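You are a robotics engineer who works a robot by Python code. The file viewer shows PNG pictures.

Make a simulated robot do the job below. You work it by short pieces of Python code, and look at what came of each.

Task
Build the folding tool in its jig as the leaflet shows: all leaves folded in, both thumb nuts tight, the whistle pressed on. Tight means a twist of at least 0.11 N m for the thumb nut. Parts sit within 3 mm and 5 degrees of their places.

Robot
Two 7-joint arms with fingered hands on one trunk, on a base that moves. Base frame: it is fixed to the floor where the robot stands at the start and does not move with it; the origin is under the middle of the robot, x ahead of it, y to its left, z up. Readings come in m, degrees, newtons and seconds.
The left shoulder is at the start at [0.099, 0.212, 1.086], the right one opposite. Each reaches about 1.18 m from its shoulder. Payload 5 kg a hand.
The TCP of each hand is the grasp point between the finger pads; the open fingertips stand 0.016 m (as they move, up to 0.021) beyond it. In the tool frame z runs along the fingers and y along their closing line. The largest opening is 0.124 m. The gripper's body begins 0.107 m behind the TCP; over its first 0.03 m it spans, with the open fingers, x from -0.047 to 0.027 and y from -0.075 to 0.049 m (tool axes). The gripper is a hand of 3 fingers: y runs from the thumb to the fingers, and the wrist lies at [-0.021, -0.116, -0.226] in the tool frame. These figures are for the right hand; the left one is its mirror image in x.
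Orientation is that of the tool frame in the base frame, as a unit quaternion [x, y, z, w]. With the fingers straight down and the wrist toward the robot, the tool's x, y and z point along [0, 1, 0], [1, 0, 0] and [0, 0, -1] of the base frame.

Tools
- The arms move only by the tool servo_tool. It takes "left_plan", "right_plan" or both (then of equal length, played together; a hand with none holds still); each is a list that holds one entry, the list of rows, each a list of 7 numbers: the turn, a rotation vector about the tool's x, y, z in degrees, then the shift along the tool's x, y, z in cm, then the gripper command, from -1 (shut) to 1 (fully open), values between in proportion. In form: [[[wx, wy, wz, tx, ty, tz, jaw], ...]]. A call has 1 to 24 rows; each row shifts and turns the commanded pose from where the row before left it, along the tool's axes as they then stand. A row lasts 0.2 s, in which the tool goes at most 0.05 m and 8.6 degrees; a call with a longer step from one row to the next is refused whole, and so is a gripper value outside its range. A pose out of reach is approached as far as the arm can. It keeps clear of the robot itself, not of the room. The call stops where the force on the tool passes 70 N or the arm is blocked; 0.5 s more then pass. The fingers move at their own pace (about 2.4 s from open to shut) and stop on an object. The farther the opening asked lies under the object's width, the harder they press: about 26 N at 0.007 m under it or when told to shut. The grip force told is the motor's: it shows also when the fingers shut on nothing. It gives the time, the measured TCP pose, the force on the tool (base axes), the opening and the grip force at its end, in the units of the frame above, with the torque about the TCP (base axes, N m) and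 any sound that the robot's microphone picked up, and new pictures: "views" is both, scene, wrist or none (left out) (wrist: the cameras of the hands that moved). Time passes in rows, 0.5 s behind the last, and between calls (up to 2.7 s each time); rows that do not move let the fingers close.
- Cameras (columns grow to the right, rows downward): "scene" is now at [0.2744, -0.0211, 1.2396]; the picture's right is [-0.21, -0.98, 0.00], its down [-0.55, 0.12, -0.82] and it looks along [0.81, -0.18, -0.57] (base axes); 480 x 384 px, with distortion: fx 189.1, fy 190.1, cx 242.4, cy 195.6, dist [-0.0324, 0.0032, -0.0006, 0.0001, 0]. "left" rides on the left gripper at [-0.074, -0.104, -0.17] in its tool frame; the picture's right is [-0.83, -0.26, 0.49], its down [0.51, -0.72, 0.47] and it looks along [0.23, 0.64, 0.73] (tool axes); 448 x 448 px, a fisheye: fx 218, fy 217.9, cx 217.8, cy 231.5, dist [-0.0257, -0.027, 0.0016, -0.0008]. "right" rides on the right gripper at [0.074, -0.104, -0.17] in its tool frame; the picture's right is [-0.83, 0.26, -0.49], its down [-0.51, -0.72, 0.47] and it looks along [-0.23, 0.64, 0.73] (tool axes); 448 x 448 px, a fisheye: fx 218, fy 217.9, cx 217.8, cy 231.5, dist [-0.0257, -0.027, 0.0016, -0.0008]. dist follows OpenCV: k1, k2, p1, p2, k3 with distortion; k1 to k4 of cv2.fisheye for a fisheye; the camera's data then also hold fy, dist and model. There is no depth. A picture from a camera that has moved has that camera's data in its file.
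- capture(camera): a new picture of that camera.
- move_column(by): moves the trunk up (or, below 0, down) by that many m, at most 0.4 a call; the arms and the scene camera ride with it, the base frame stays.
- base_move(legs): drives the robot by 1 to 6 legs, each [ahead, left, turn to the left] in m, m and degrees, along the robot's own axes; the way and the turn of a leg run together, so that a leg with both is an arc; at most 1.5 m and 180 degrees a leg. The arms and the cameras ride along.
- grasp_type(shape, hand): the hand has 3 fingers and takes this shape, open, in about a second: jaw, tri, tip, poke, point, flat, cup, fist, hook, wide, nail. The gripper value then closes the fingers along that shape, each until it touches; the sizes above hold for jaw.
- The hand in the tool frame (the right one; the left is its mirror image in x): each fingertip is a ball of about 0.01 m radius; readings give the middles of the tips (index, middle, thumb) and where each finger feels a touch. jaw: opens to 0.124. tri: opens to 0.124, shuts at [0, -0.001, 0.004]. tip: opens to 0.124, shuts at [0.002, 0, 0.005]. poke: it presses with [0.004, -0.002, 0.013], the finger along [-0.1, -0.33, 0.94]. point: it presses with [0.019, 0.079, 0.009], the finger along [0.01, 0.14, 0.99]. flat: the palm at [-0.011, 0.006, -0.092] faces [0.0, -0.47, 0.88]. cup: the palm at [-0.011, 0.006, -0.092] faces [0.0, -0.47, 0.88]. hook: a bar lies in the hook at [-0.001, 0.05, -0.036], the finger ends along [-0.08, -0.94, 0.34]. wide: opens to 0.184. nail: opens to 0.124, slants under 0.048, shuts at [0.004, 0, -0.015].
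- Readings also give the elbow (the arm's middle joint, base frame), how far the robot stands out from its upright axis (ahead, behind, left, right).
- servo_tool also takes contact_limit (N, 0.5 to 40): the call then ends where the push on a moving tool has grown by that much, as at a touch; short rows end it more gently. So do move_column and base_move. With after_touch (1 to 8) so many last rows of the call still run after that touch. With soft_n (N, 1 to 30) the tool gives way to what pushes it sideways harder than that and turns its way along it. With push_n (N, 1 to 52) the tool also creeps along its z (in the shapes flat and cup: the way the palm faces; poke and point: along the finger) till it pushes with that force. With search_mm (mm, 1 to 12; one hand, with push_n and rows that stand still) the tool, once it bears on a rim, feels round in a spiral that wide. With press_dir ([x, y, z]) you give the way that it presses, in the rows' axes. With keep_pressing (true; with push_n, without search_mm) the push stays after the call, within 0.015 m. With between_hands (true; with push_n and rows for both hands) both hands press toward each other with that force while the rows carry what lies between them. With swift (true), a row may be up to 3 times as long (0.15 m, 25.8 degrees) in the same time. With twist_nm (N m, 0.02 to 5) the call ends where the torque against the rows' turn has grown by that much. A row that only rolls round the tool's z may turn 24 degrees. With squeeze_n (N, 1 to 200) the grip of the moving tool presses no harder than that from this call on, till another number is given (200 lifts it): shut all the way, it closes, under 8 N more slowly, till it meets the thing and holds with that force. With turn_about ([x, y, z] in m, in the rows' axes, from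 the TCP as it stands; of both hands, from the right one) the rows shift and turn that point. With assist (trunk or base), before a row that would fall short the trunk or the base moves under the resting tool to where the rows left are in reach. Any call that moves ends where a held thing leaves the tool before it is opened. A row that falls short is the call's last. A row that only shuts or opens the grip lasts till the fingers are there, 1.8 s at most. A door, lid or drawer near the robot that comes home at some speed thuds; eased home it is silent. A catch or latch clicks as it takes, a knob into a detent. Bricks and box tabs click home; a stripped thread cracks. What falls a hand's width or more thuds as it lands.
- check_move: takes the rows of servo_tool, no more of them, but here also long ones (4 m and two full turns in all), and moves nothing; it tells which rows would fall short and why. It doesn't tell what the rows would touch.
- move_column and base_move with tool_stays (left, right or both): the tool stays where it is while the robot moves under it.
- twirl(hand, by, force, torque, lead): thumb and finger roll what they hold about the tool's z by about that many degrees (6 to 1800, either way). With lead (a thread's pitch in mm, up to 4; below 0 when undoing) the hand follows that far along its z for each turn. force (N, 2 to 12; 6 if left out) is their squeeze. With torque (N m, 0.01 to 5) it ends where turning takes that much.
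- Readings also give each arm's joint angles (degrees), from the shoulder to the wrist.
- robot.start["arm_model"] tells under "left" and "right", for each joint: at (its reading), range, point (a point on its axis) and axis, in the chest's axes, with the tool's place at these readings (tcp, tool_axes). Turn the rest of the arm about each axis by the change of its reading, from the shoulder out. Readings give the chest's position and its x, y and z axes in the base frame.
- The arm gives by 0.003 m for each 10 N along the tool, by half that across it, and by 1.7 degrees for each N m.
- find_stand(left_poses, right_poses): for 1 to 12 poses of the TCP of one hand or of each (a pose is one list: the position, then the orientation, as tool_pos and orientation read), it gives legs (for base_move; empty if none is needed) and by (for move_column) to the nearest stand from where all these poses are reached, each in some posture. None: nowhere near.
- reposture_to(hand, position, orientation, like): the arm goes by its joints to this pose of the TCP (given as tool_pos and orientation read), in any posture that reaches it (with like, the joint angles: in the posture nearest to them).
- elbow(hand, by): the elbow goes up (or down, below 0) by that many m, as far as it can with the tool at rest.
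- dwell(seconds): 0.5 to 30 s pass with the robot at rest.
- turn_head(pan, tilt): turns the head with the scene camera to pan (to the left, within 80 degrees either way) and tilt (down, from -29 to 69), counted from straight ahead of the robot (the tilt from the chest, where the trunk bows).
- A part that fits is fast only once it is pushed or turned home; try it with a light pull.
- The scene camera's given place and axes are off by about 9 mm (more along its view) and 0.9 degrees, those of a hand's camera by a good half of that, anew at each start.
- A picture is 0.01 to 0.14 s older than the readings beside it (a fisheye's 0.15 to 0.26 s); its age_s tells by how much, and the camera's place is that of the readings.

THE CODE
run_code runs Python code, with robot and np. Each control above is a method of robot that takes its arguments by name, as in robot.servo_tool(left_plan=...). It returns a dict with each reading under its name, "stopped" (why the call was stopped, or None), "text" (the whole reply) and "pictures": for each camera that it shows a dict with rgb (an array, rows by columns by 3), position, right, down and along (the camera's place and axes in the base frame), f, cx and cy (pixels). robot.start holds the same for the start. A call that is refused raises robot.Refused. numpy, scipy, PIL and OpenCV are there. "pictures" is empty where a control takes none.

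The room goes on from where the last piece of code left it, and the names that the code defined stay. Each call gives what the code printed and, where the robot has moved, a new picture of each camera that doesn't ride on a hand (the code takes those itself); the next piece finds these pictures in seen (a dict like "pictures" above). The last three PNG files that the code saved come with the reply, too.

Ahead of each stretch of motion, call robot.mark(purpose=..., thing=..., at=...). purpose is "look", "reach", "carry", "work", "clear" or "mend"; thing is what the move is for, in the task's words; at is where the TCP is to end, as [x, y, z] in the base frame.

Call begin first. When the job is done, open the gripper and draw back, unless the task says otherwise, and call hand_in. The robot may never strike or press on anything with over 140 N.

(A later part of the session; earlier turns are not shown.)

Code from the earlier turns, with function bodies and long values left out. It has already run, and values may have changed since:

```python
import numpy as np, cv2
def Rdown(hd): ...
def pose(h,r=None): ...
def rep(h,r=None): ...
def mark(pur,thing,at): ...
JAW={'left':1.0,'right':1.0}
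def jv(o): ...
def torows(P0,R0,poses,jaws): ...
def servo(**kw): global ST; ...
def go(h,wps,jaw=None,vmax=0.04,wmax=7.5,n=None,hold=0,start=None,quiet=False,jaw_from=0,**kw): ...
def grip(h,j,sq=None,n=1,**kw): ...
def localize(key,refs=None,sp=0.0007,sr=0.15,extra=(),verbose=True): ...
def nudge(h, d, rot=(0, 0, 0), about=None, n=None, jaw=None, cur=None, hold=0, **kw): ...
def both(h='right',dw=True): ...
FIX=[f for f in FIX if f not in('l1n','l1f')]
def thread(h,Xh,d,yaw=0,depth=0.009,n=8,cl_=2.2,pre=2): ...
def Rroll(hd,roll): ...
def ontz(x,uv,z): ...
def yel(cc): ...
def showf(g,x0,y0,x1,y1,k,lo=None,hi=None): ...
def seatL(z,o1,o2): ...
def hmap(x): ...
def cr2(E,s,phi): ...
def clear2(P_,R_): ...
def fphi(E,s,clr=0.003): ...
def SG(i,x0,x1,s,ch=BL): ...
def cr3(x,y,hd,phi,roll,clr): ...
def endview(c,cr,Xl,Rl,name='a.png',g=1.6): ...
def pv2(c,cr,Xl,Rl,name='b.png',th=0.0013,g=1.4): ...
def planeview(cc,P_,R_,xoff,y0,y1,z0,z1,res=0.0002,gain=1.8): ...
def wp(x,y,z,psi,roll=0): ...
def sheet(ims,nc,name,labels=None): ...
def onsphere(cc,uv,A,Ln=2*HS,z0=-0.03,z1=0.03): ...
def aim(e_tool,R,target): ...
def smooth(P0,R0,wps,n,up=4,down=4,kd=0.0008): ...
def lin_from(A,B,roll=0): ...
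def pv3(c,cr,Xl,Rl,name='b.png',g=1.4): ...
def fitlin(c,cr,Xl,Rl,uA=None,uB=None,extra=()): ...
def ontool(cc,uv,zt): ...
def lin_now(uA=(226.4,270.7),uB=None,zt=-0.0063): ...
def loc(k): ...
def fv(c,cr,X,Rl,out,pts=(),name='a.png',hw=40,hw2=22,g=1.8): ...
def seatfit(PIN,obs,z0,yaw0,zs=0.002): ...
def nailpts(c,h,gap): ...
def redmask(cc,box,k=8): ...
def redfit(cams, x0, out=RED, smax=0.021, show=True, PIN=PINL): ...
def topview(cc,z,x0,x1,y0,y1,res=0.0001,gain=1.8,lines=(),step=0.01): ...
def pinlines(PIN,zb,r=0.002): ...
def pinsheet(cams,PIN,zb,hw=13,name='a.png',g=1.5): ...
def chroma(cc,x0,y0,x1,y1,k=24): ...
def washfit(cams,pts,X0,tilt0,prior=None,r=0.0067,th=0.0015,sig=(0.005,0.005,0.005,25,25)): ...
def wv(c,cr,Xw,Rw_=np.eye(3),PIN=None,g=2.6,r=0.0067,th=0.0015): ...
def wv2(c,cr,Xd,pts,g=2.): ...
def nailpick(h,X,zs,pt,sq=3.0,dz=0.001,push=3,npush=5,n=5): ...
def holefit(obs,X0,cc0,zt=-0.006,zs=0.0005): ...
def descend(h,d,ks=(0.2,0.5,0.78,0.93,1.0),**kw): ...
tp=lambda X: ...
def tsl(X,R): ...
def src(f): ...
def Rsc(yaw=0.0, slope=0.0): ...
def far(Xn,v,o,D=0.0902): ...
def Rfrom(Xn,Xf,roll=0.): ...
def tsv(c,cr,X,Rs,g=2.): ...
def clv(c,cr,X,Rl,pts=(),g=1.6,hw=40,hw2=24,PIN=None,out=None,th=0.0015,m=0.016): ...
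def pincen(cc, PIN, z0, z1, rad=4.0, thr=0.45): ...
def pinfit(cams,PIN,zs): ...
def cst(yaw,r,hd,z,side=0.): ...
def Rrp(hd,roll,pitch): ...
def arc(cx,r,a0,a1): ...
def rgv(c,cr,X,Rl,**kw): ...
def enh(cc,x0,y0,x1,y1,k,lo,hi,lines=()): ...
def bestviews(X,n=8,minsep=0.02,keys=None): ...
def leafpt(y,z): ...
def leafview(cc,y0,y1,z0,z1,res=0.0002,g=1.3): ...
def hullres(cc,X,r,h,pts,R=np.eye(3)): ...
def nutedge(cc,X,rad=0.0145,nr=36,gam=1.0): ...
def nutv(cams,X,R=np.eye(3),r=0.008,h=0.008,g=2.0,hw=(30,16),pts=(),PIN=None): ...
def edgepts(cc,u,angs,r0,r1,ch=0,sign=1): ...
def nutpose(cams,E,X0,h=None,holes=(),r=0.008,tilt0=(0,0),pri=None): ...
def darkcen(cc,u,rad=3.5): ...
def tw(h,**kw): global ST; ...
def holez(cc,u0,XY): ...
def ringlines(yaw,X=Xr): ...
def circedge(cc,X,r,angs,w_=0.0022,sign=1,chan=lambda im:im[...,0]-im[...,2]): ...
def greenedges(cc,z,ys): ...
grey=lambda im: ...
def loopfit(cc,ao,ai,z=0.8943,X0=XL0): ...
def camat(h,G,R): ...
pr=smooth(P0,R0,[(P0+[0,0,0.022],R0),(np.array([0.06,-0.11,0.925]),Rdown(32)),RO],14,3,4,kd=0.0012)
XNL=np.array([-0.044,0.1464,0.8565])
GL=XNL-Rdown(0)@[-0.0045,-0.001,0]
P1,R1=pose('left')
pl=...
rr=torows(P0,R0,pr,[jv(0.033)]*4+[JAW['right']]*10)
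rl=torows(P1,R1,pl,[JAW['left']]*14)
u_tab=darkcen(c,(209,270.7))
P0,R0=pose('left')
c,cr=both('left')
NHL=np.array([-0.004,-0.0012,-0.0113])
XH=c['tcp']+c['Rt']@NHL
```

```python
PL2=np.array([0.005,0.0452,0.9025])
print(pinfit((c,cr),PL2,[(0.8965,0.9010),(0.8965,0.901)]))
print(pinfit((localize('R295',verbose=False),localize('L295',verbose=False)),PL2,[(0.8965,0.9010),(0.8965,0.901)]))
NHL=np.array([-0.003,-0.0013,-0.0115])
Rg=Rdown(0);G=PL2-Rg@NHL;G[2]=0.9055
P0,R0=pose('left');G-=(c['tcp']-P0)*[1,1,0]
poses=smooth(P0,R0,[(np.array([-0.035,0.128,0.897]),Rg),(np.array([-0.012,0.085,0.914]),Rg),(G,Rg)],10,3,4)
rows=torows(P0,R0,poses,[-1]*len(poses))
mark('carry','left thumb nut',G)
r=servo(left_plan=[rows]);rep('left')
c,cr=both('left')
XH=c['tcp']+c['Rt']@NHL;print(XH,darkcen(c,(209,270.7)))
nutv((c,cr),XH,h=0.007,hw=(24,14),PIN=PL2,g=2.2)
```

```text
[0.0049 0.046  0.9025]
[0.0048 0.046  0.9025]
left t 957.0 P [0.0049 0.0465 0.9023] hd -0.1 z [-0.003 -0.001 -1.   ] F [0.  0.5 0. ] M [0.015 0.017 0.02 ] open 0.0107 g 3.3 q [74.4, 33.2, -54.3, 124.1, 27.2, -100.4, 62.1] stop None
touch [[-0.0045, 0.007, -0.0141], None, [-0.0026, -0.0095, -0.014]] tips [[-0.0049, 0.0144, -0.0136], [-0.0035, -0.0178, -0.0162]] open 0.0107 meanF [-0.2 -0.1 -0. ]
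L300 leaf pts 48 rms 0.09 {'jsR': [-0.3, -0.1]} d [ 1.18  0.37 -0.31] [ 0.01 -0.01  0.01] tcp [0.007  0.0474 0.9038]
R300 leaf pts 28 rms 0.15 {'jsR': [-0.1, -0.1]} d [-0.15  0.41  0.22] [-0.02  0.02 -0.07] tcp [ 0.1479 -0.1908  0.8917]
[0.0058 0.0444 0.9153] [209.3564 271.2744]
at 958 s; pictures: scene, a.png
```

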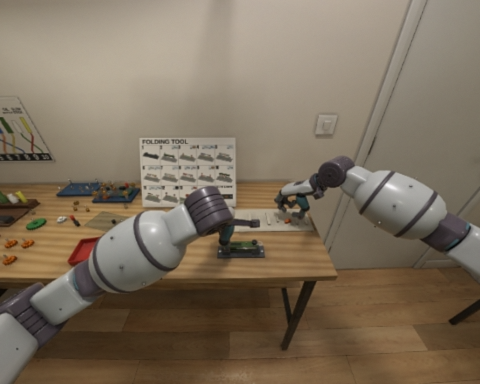

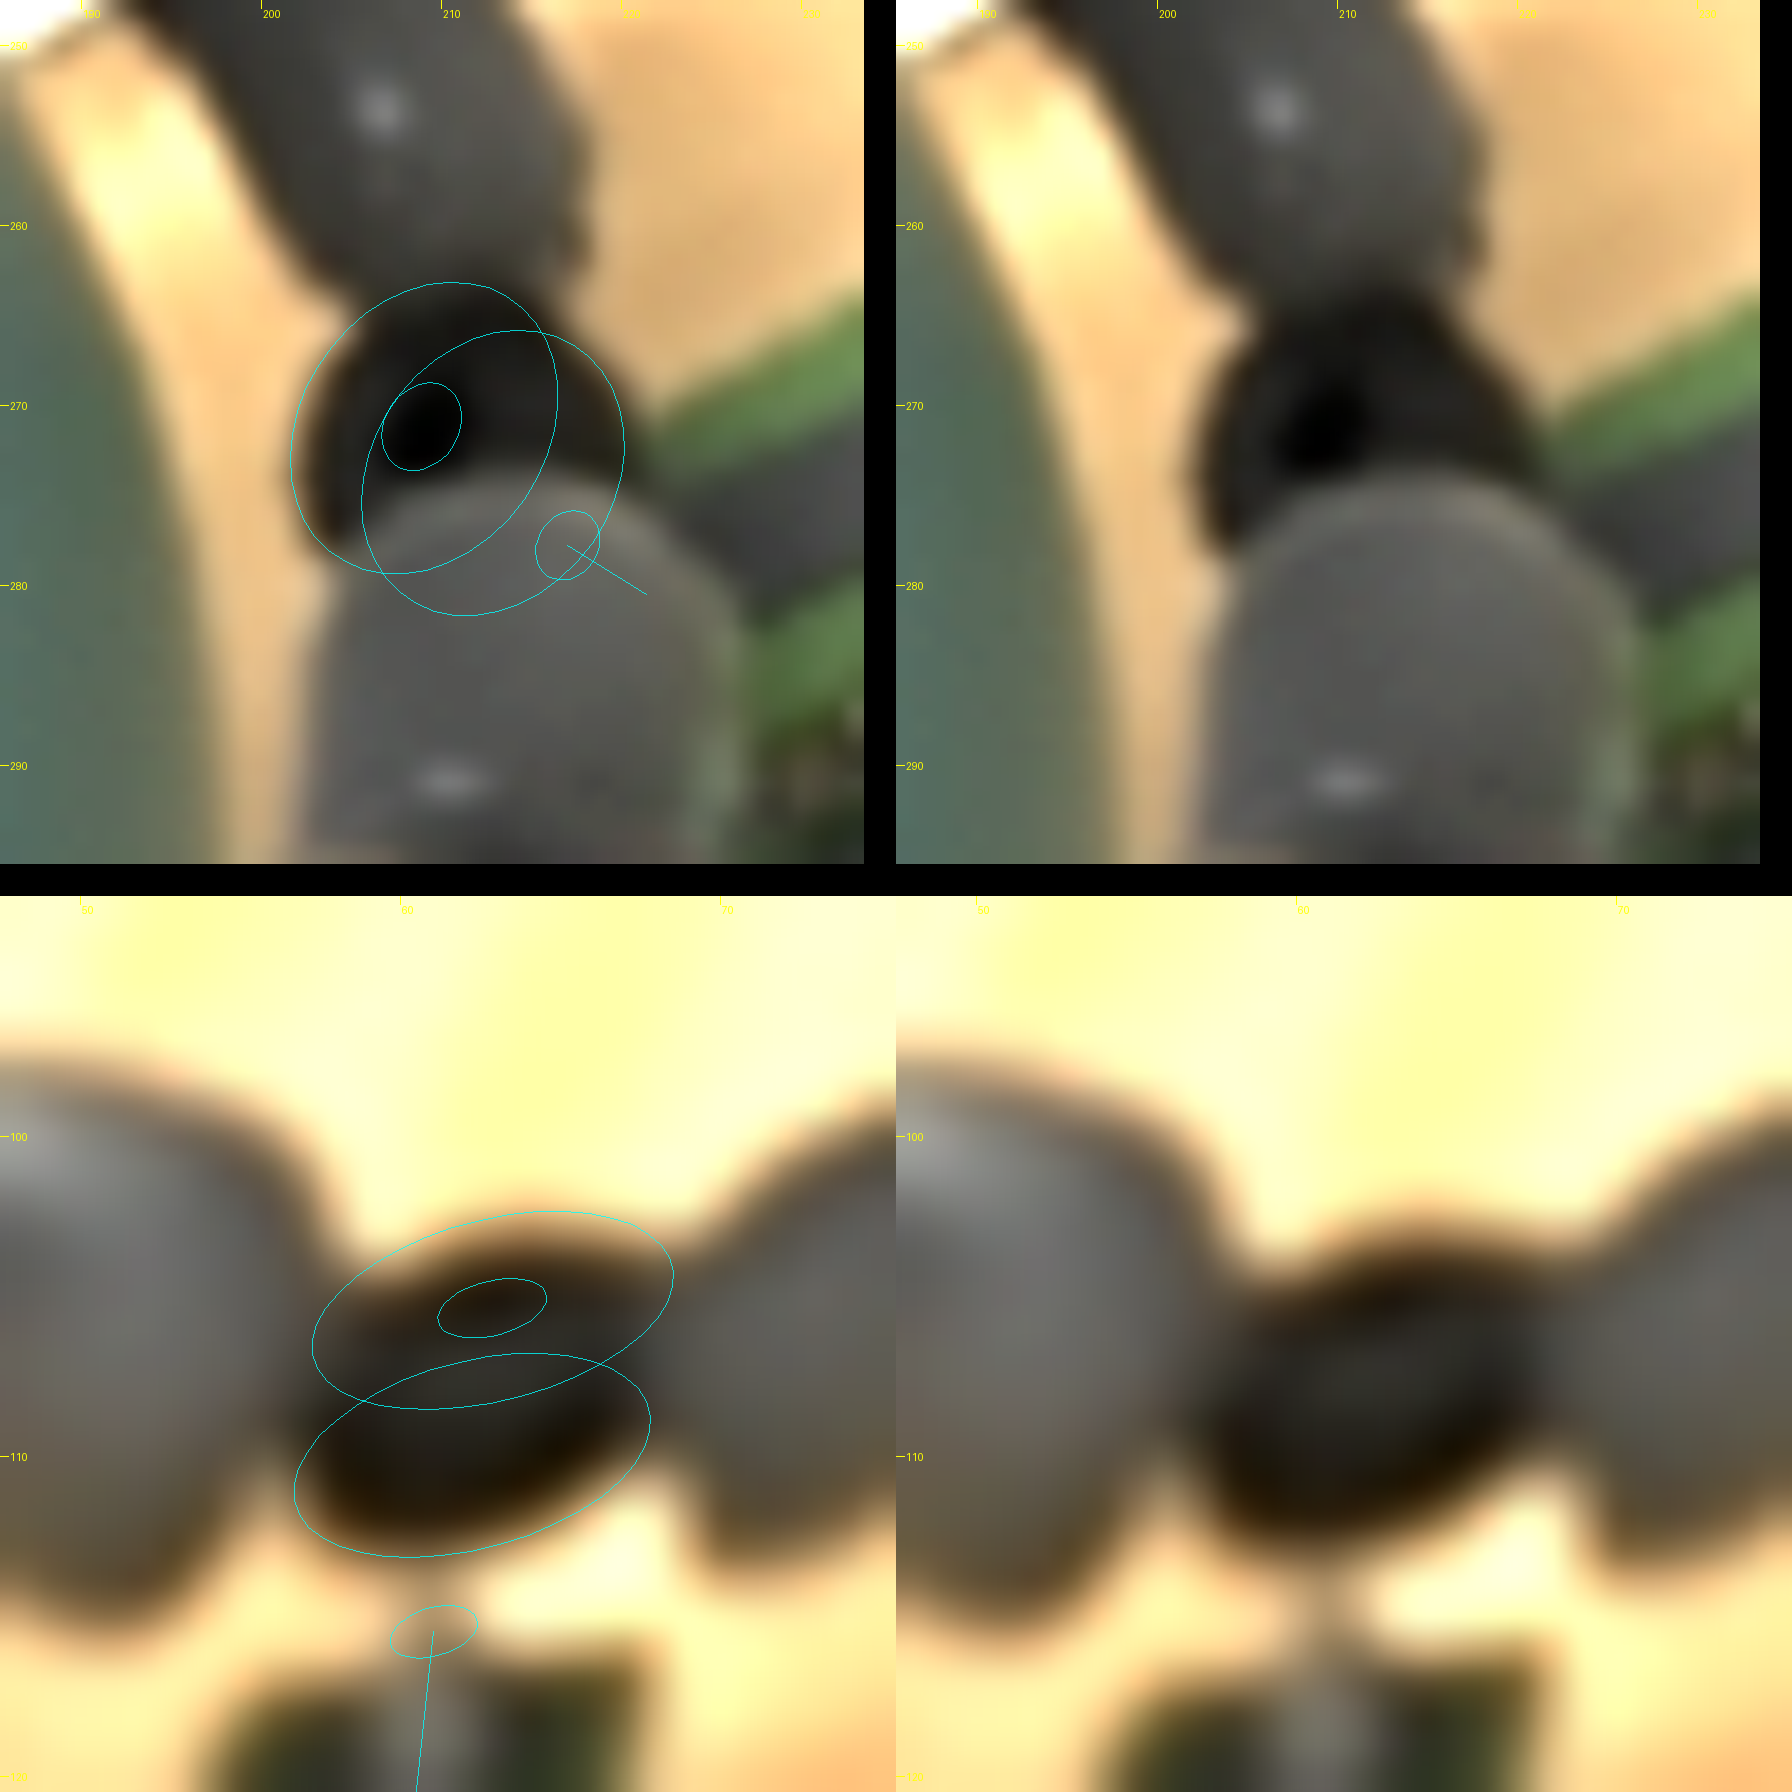

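```python
PL2=np.array([0.0049,0.0458,0.9025]);NHL=np.array([-0.0033,-0.0013,-0.0115])
mark('carry','left thumb nut',pose('left')[0]+[-0.0009,0.0016,-0.010])
r=descend('left',[-0.0009,0.0017,-0.0045],ks=(0.45,0.85,1.0),contact_limit=2.0)
c,cr=both('left')
XH=c['tcp']+c['Rt']@NHL;print(XH,darkcen(c,(209,270.7)))
nutv((c,cr),XH,h=0.007,hw=(24,14),PIN=PL2,g=2.2)
```

```text
left t 958.3 P [0.0052 0.0485 0.8981] hd -0.1 z [-0.003 -0.001 -1.   ] F [-0.6 -0.3  0.6] M [-0.011  0.028 -0.02 ] open 0.0107 g 3.4 q [74.6, 33.8, -54.9, 124.3, 27.4, -99.7, 62.6] stop None
touch [[-0.0033, 0.0074, -0.0143], None, [-0.0019, -0.0102, -0.0143]] tips [[-0.0049, 0.0144, -0.0136], [-0.0035, -0.0178, -0.0162]] open 0.0107 meanF [-0.1 -0.3 -0.2]
L301 leaf pts 48 rms 0.08 {'jsR': [-0.3, -0.0]} d [1.   0.75 0.16] [ 0.04 -0.12  0.05] tcp [0.0061 0.0494 0.8989]
R301 leaf pts 28 rms 0.15 {'jsR': [-0.1, -0.1]} d [-0.19  0.44  0.21] [-0.02  0.02 -0.07] tcp [ 0.1479 -0.1908  0.8917]
[0.0048 0.0461 0.9104] [209.2956 271.16  ]
at 959 s; pictures: scene, a.png
```

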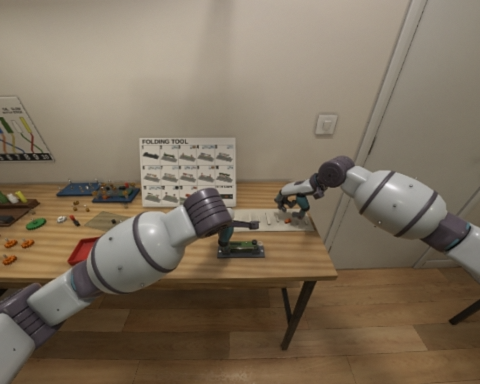

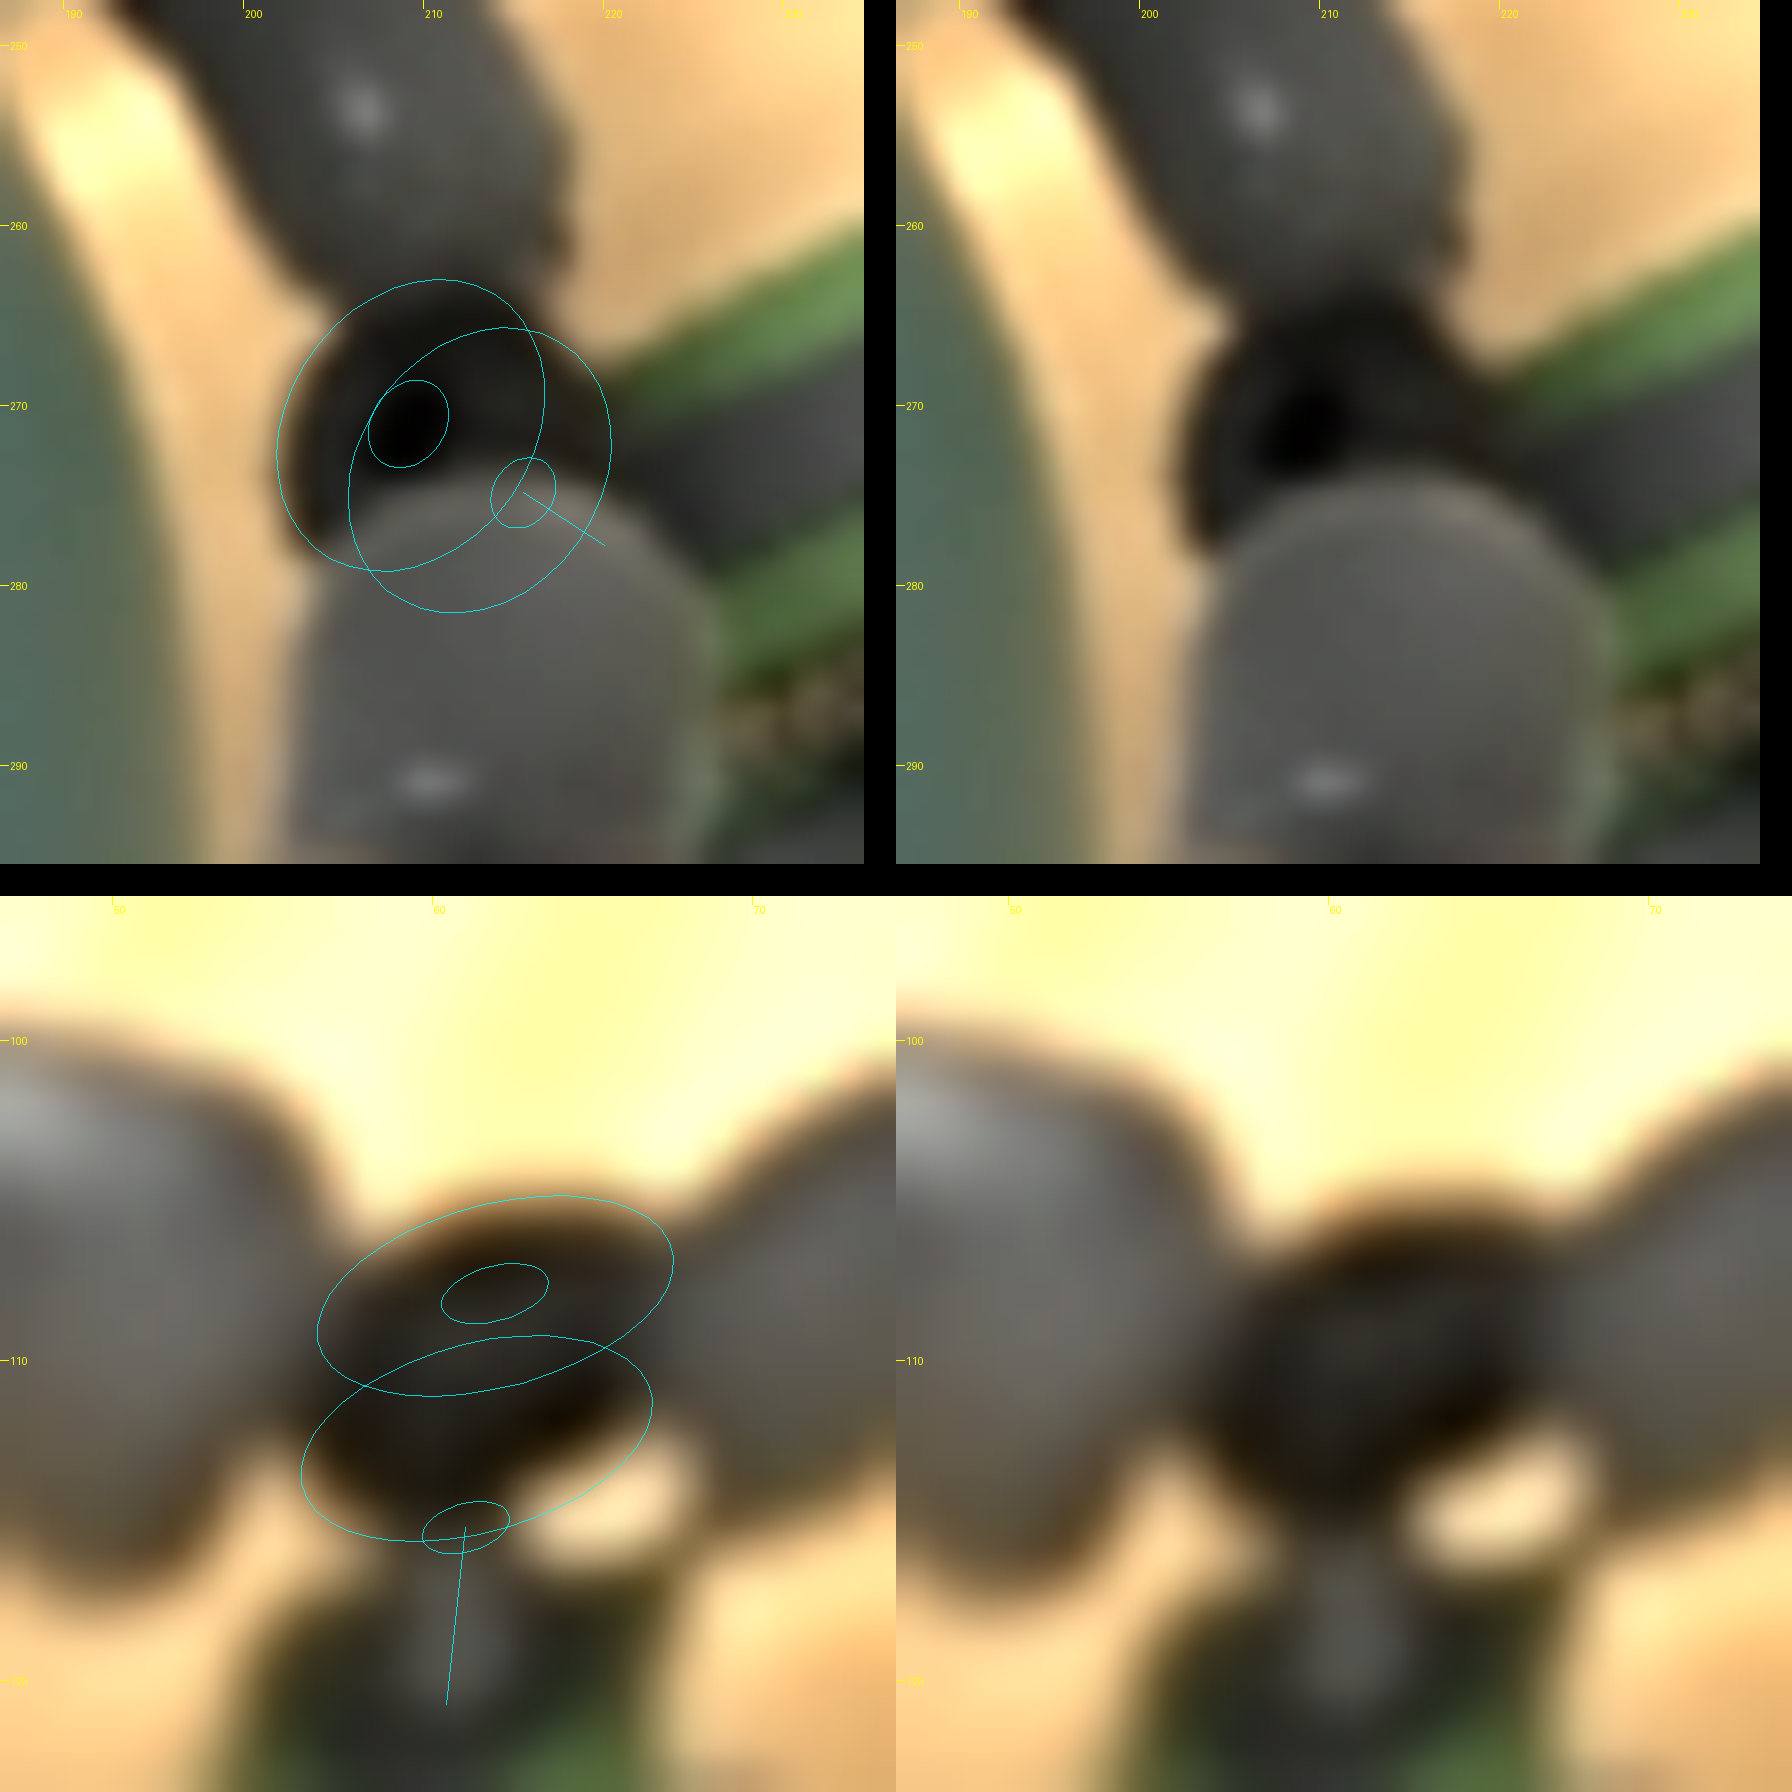

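```python
r=nudge('left',[0,0,-0.0068],n=8,contact_limit=1.5)
c,cr=both('left');XH=c['tcp']+c['Rt']@NHL;print(XH,darkcen(c,(209,270.7)))
nutv((c,cr),XH,h=0.007,hw=(24,14),PIN=PL2,g=2.2)
```

```text
left t 960.6 P [0.0058 0.0483 0.8961] hd -0.1 z [-0.003 -0.001 -1.   ] F [-0.3 -0.3 -1. ] M [-0.007  0.019  0.   ] open 0.01 g 2.9 q [74.3, 33.8, -55.0, 124.1, 27.1, -99.4, 62.6] stop stopped in row 6 (left hand): the force on the tool changed by as much as was asked; the commanded pose now lies on the row's line, as far along as the tool got
touch [[-0.0024, 0.0065, -0.0088], None, [-0.0011, -0.0094, -0.0087]] tips [[-0.0061, 0.0145, -0.0137], [-0.0027, -0.0163, -0.0161]] open 0.01 meanF [-0.1  0.  -0.2]
L302 leaf pts 48 rms 0.14 {'jsR': [-0.3, -0.1]} d [ 0.79  1.24 -0.12] [ 0.07 -0.03  0.08] tcp [0.0061 0.0493 0.8959]
R302 leaf pts 28 rms 0.15 {'jsR': [-0.1, -0.1]} d [-0.18  0.36  0.17] [-0.02  0.02 -0.06] tcp [ 0.1479 -0.1908  0.8917]
[0.0048 0.046  0.9074] [210.8479 270.4654]
at 961 s; pictures: scene, a.png
```

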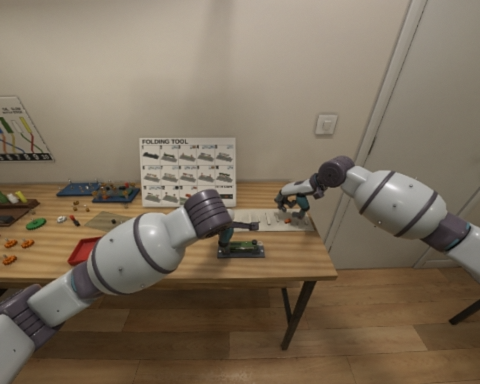

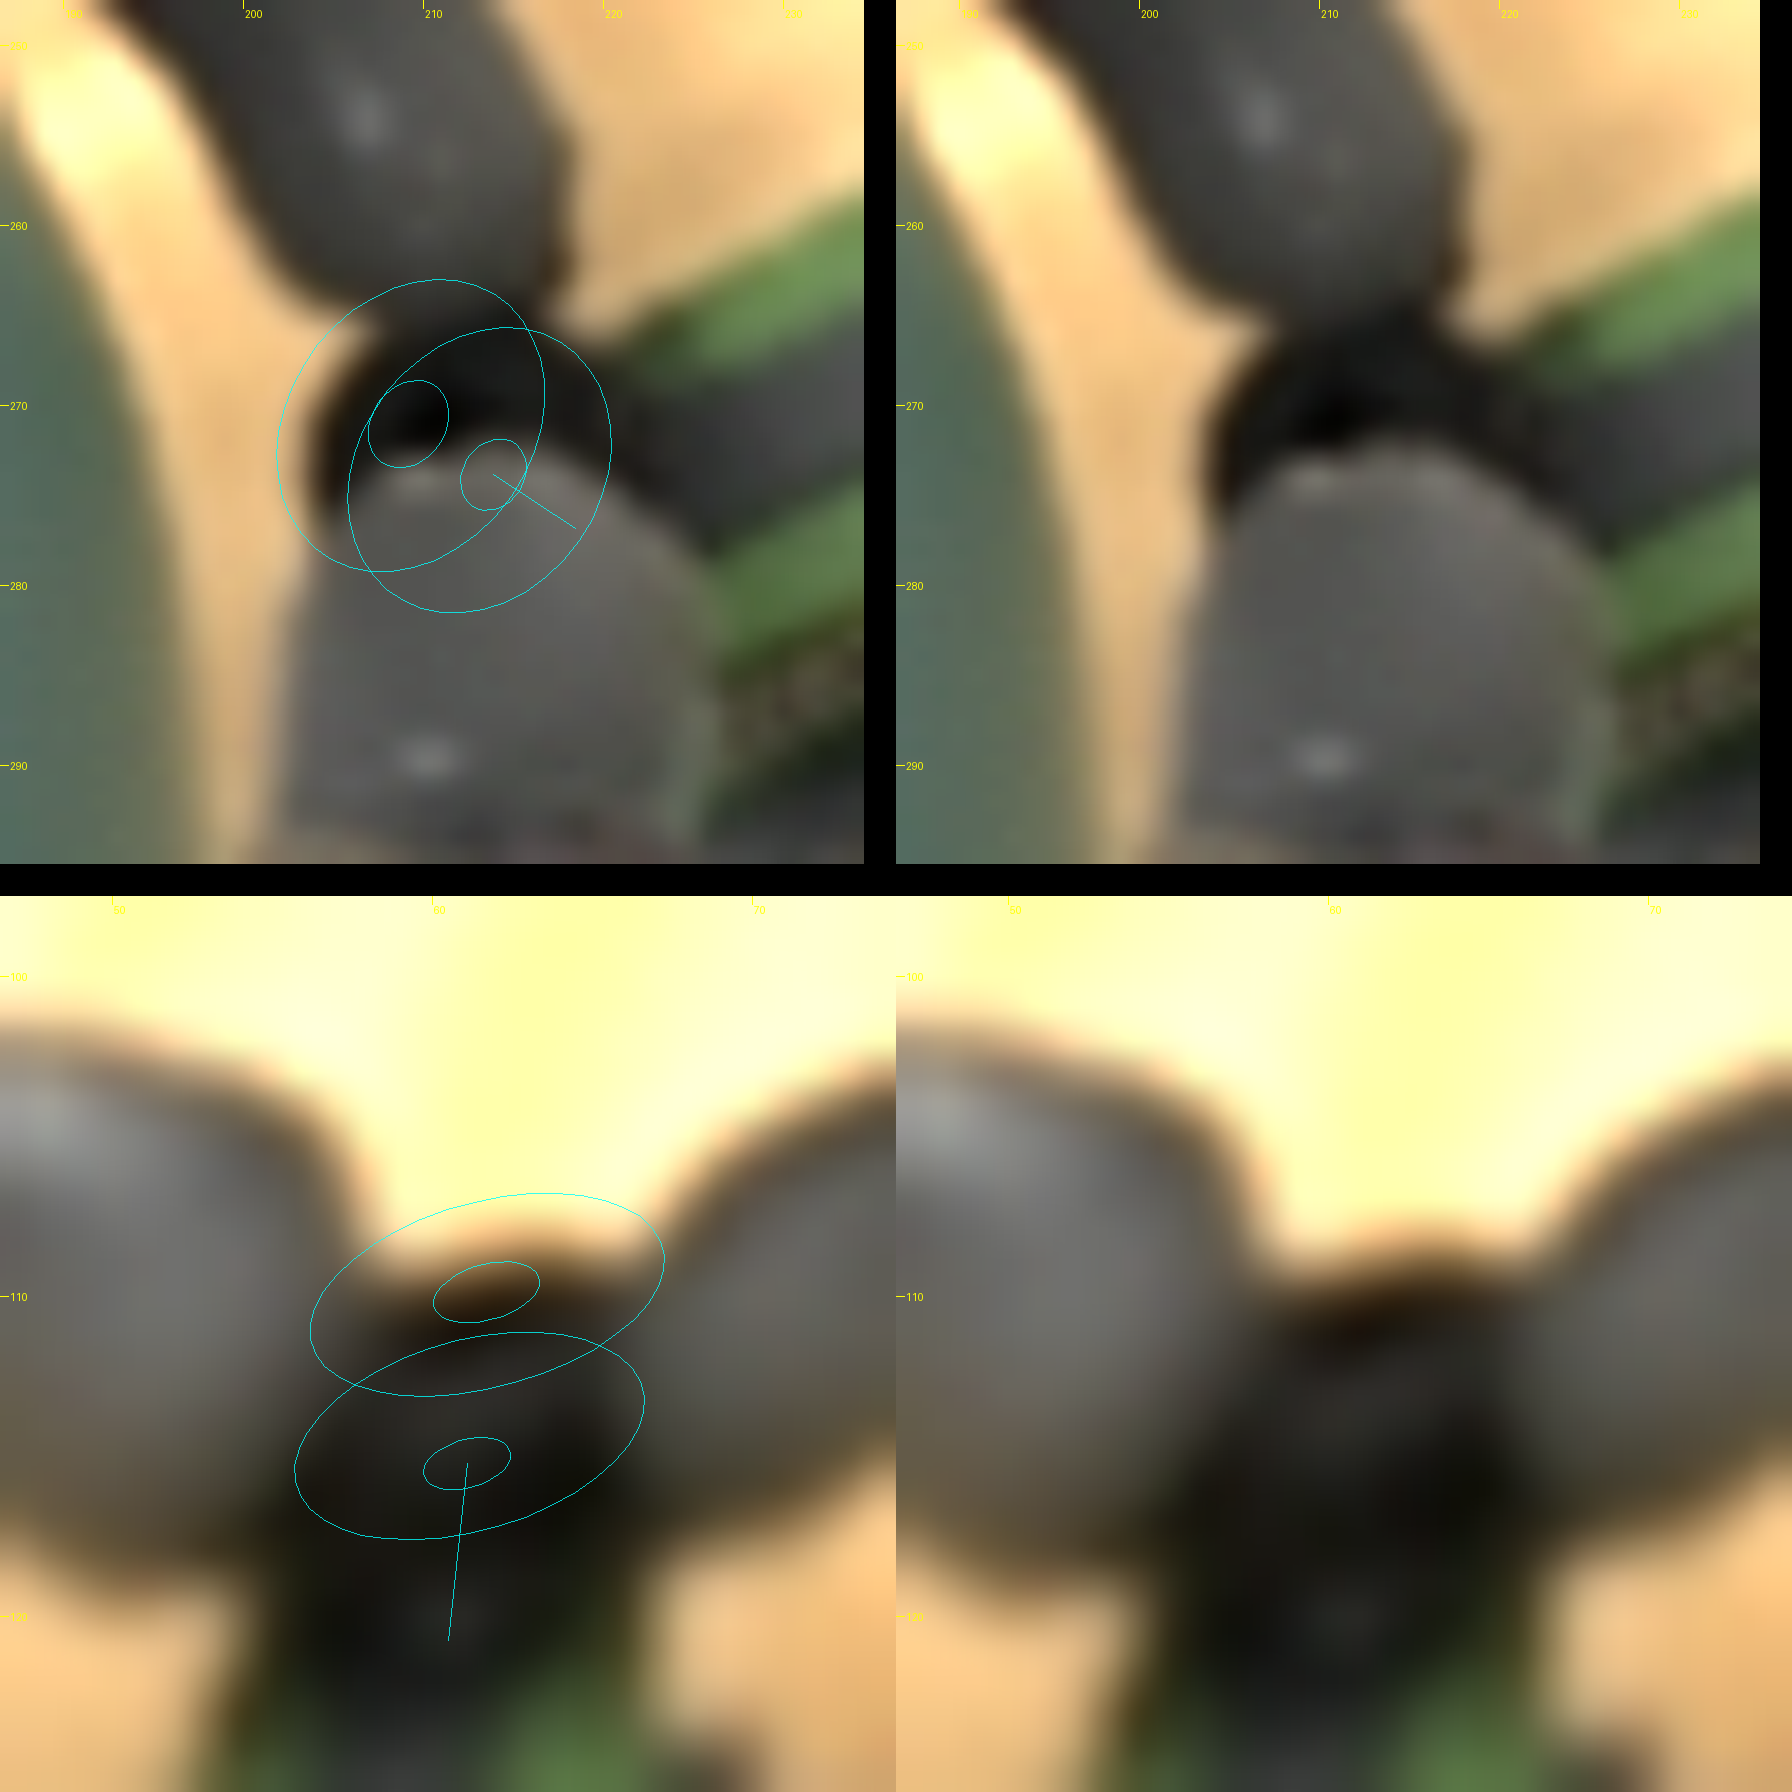

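```python
mark('work','left thumb nut',pose('left')[0]+[0,0,-0.0045])
r=nudge('left',[0,0.0005,-0.0021],n=2,jaw=jv(0.021))
c,cr=both('left');Xa=np.array([0.0049,0.0458,0.905]);print('axis in tool',((Xa-c['tcp'])@c['Rt']).round(4),holez(c,(210,271),Xa[:2]))
nutv((c,cr),Xa,h=0.007,hw=(24,14),PIN=PL2,g=2.2)
```

```text
left t 962.0 P [0.0059 0.0505 0.8942] hd -0.1 z [-0.003 -0.001 -1.   ] F [ 0.2 -0.6  0. ] M [0.019 0.007 0.04 ] open 0.0155 g 0.0 q [74.1, 34.0, -55.0, 124.1, 27.0, -99.2, 62.5] stop None
touch None tips [[-0.0053, 0.0211, -0.0136], [-0.0038, -0.0217, -0.0163]] open 0.0219 meanF [ 0.1 -0.5  0.1]
L303 leaf pts 50 rms 0.18 {'jsR': [-0.4, -0.1]} d [ 0.45  0.4  -0.35] [ 0.06 -0.02  0.05] tcp [0.0063 0.0503 0.8938]
R303 leaf pts 28 rms 0.15 {'jsR': [-0.1, -0.1]} d [-0.2   0.39  0.2 ] [-0.02  0.02 -0.07] tcp [ 0.1479 -0.1908  0.8917]
axis in tool [-0.0045 -0.0014 -0.0112] (np.float64(0.9083), array([ 0.11, -0.17]))
at 963 s; pictures: scene, a.png
```

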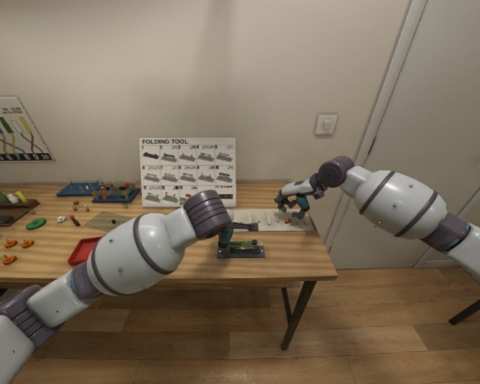

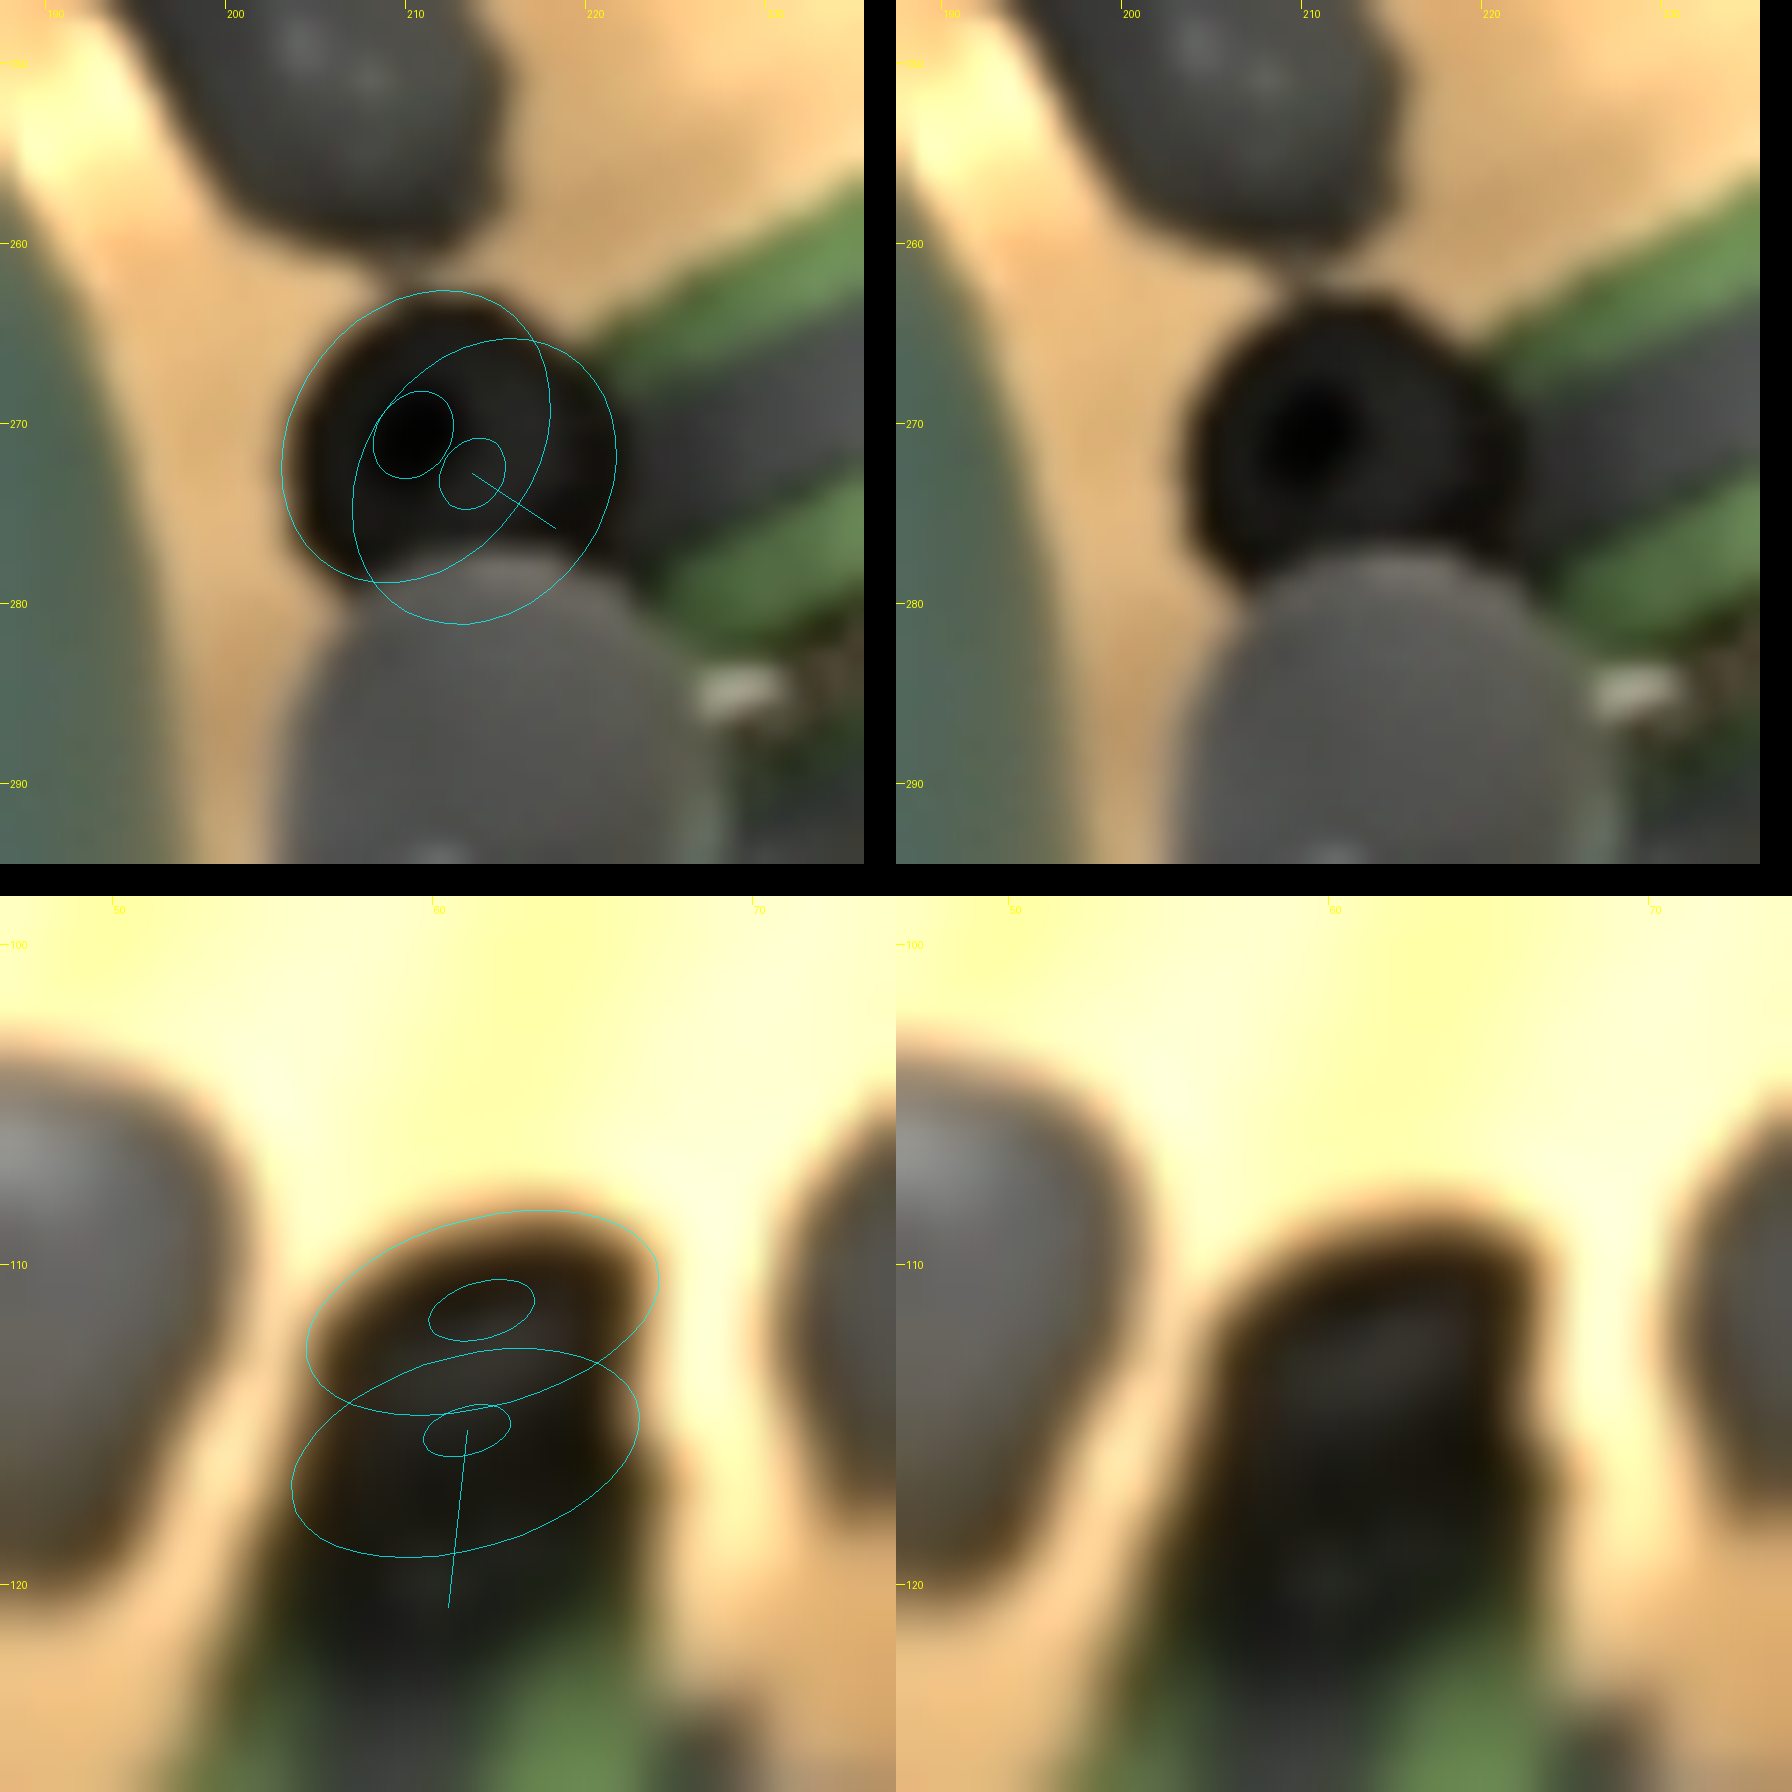

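```python
mark('work','left thumb nut',pose('left')[0]+[0,0,-0.0028])
r=tw('left',by=1000,force=5,torque=0.06,lead=1.0)
c,cr=both('left');Xa=np.array([0.0049,0.0458,0.9022]);print('axis in tool',((Xa-c['tcp'])@c['Rt']).round(4),holez(c,(210,271),Xa[:2]))
nutv((c,cr),Xa,h=0.007,hw=(24,14),PIN=PL2,g=2.2)
```

```text
left t 1024.1 P [0.005  0.0504 0.894 ] hd -0.1 z [-0.003 -0.001 -1.   ] F [0.2 0.7 0.4] M [ 0.022 -0.002  0.   ] open 0.021 g 0.0 q [74.0, 34.0, -55.1, 124.1, 26.9, -99.2, 62.5] stop None
['fingers rolled: 996.0', 'strokes: 30'] None [[-0.0058, 0.0189, -0.0155], [0.0138, -0.0044, -0.059], [-0.0019, -0.0212, -0.0174]]
touch None tips [[-0.0054, 0.021, -0.0137], [-0.0019, -0.0205, -0.0158]] open 0.0212 meanF [ 0.4  0.2 -0.4]
L304 leaf pts 50 rms 0.15 {'jsR': [-0.4, -0.1]} d [ 0.62  0.52 -0.96] [0.01 0.06 0.02] tcp [0.0054 0.0504 0.8935]
R304 leaf pts 28 rms 0.15 {'jsR': [-0.1, -0.1]} d [-0.16  0.5   0.23] [-0.02  0.02 -0.07] tcp [ 0.1479 -0.1908  0.8917]
axis in tool [-0.0046 -0.0005 -0.0087] (np.float64(0.9075), array([ 0.83, -1.25]))
at 1025 s; pictures: scene, a.png
```

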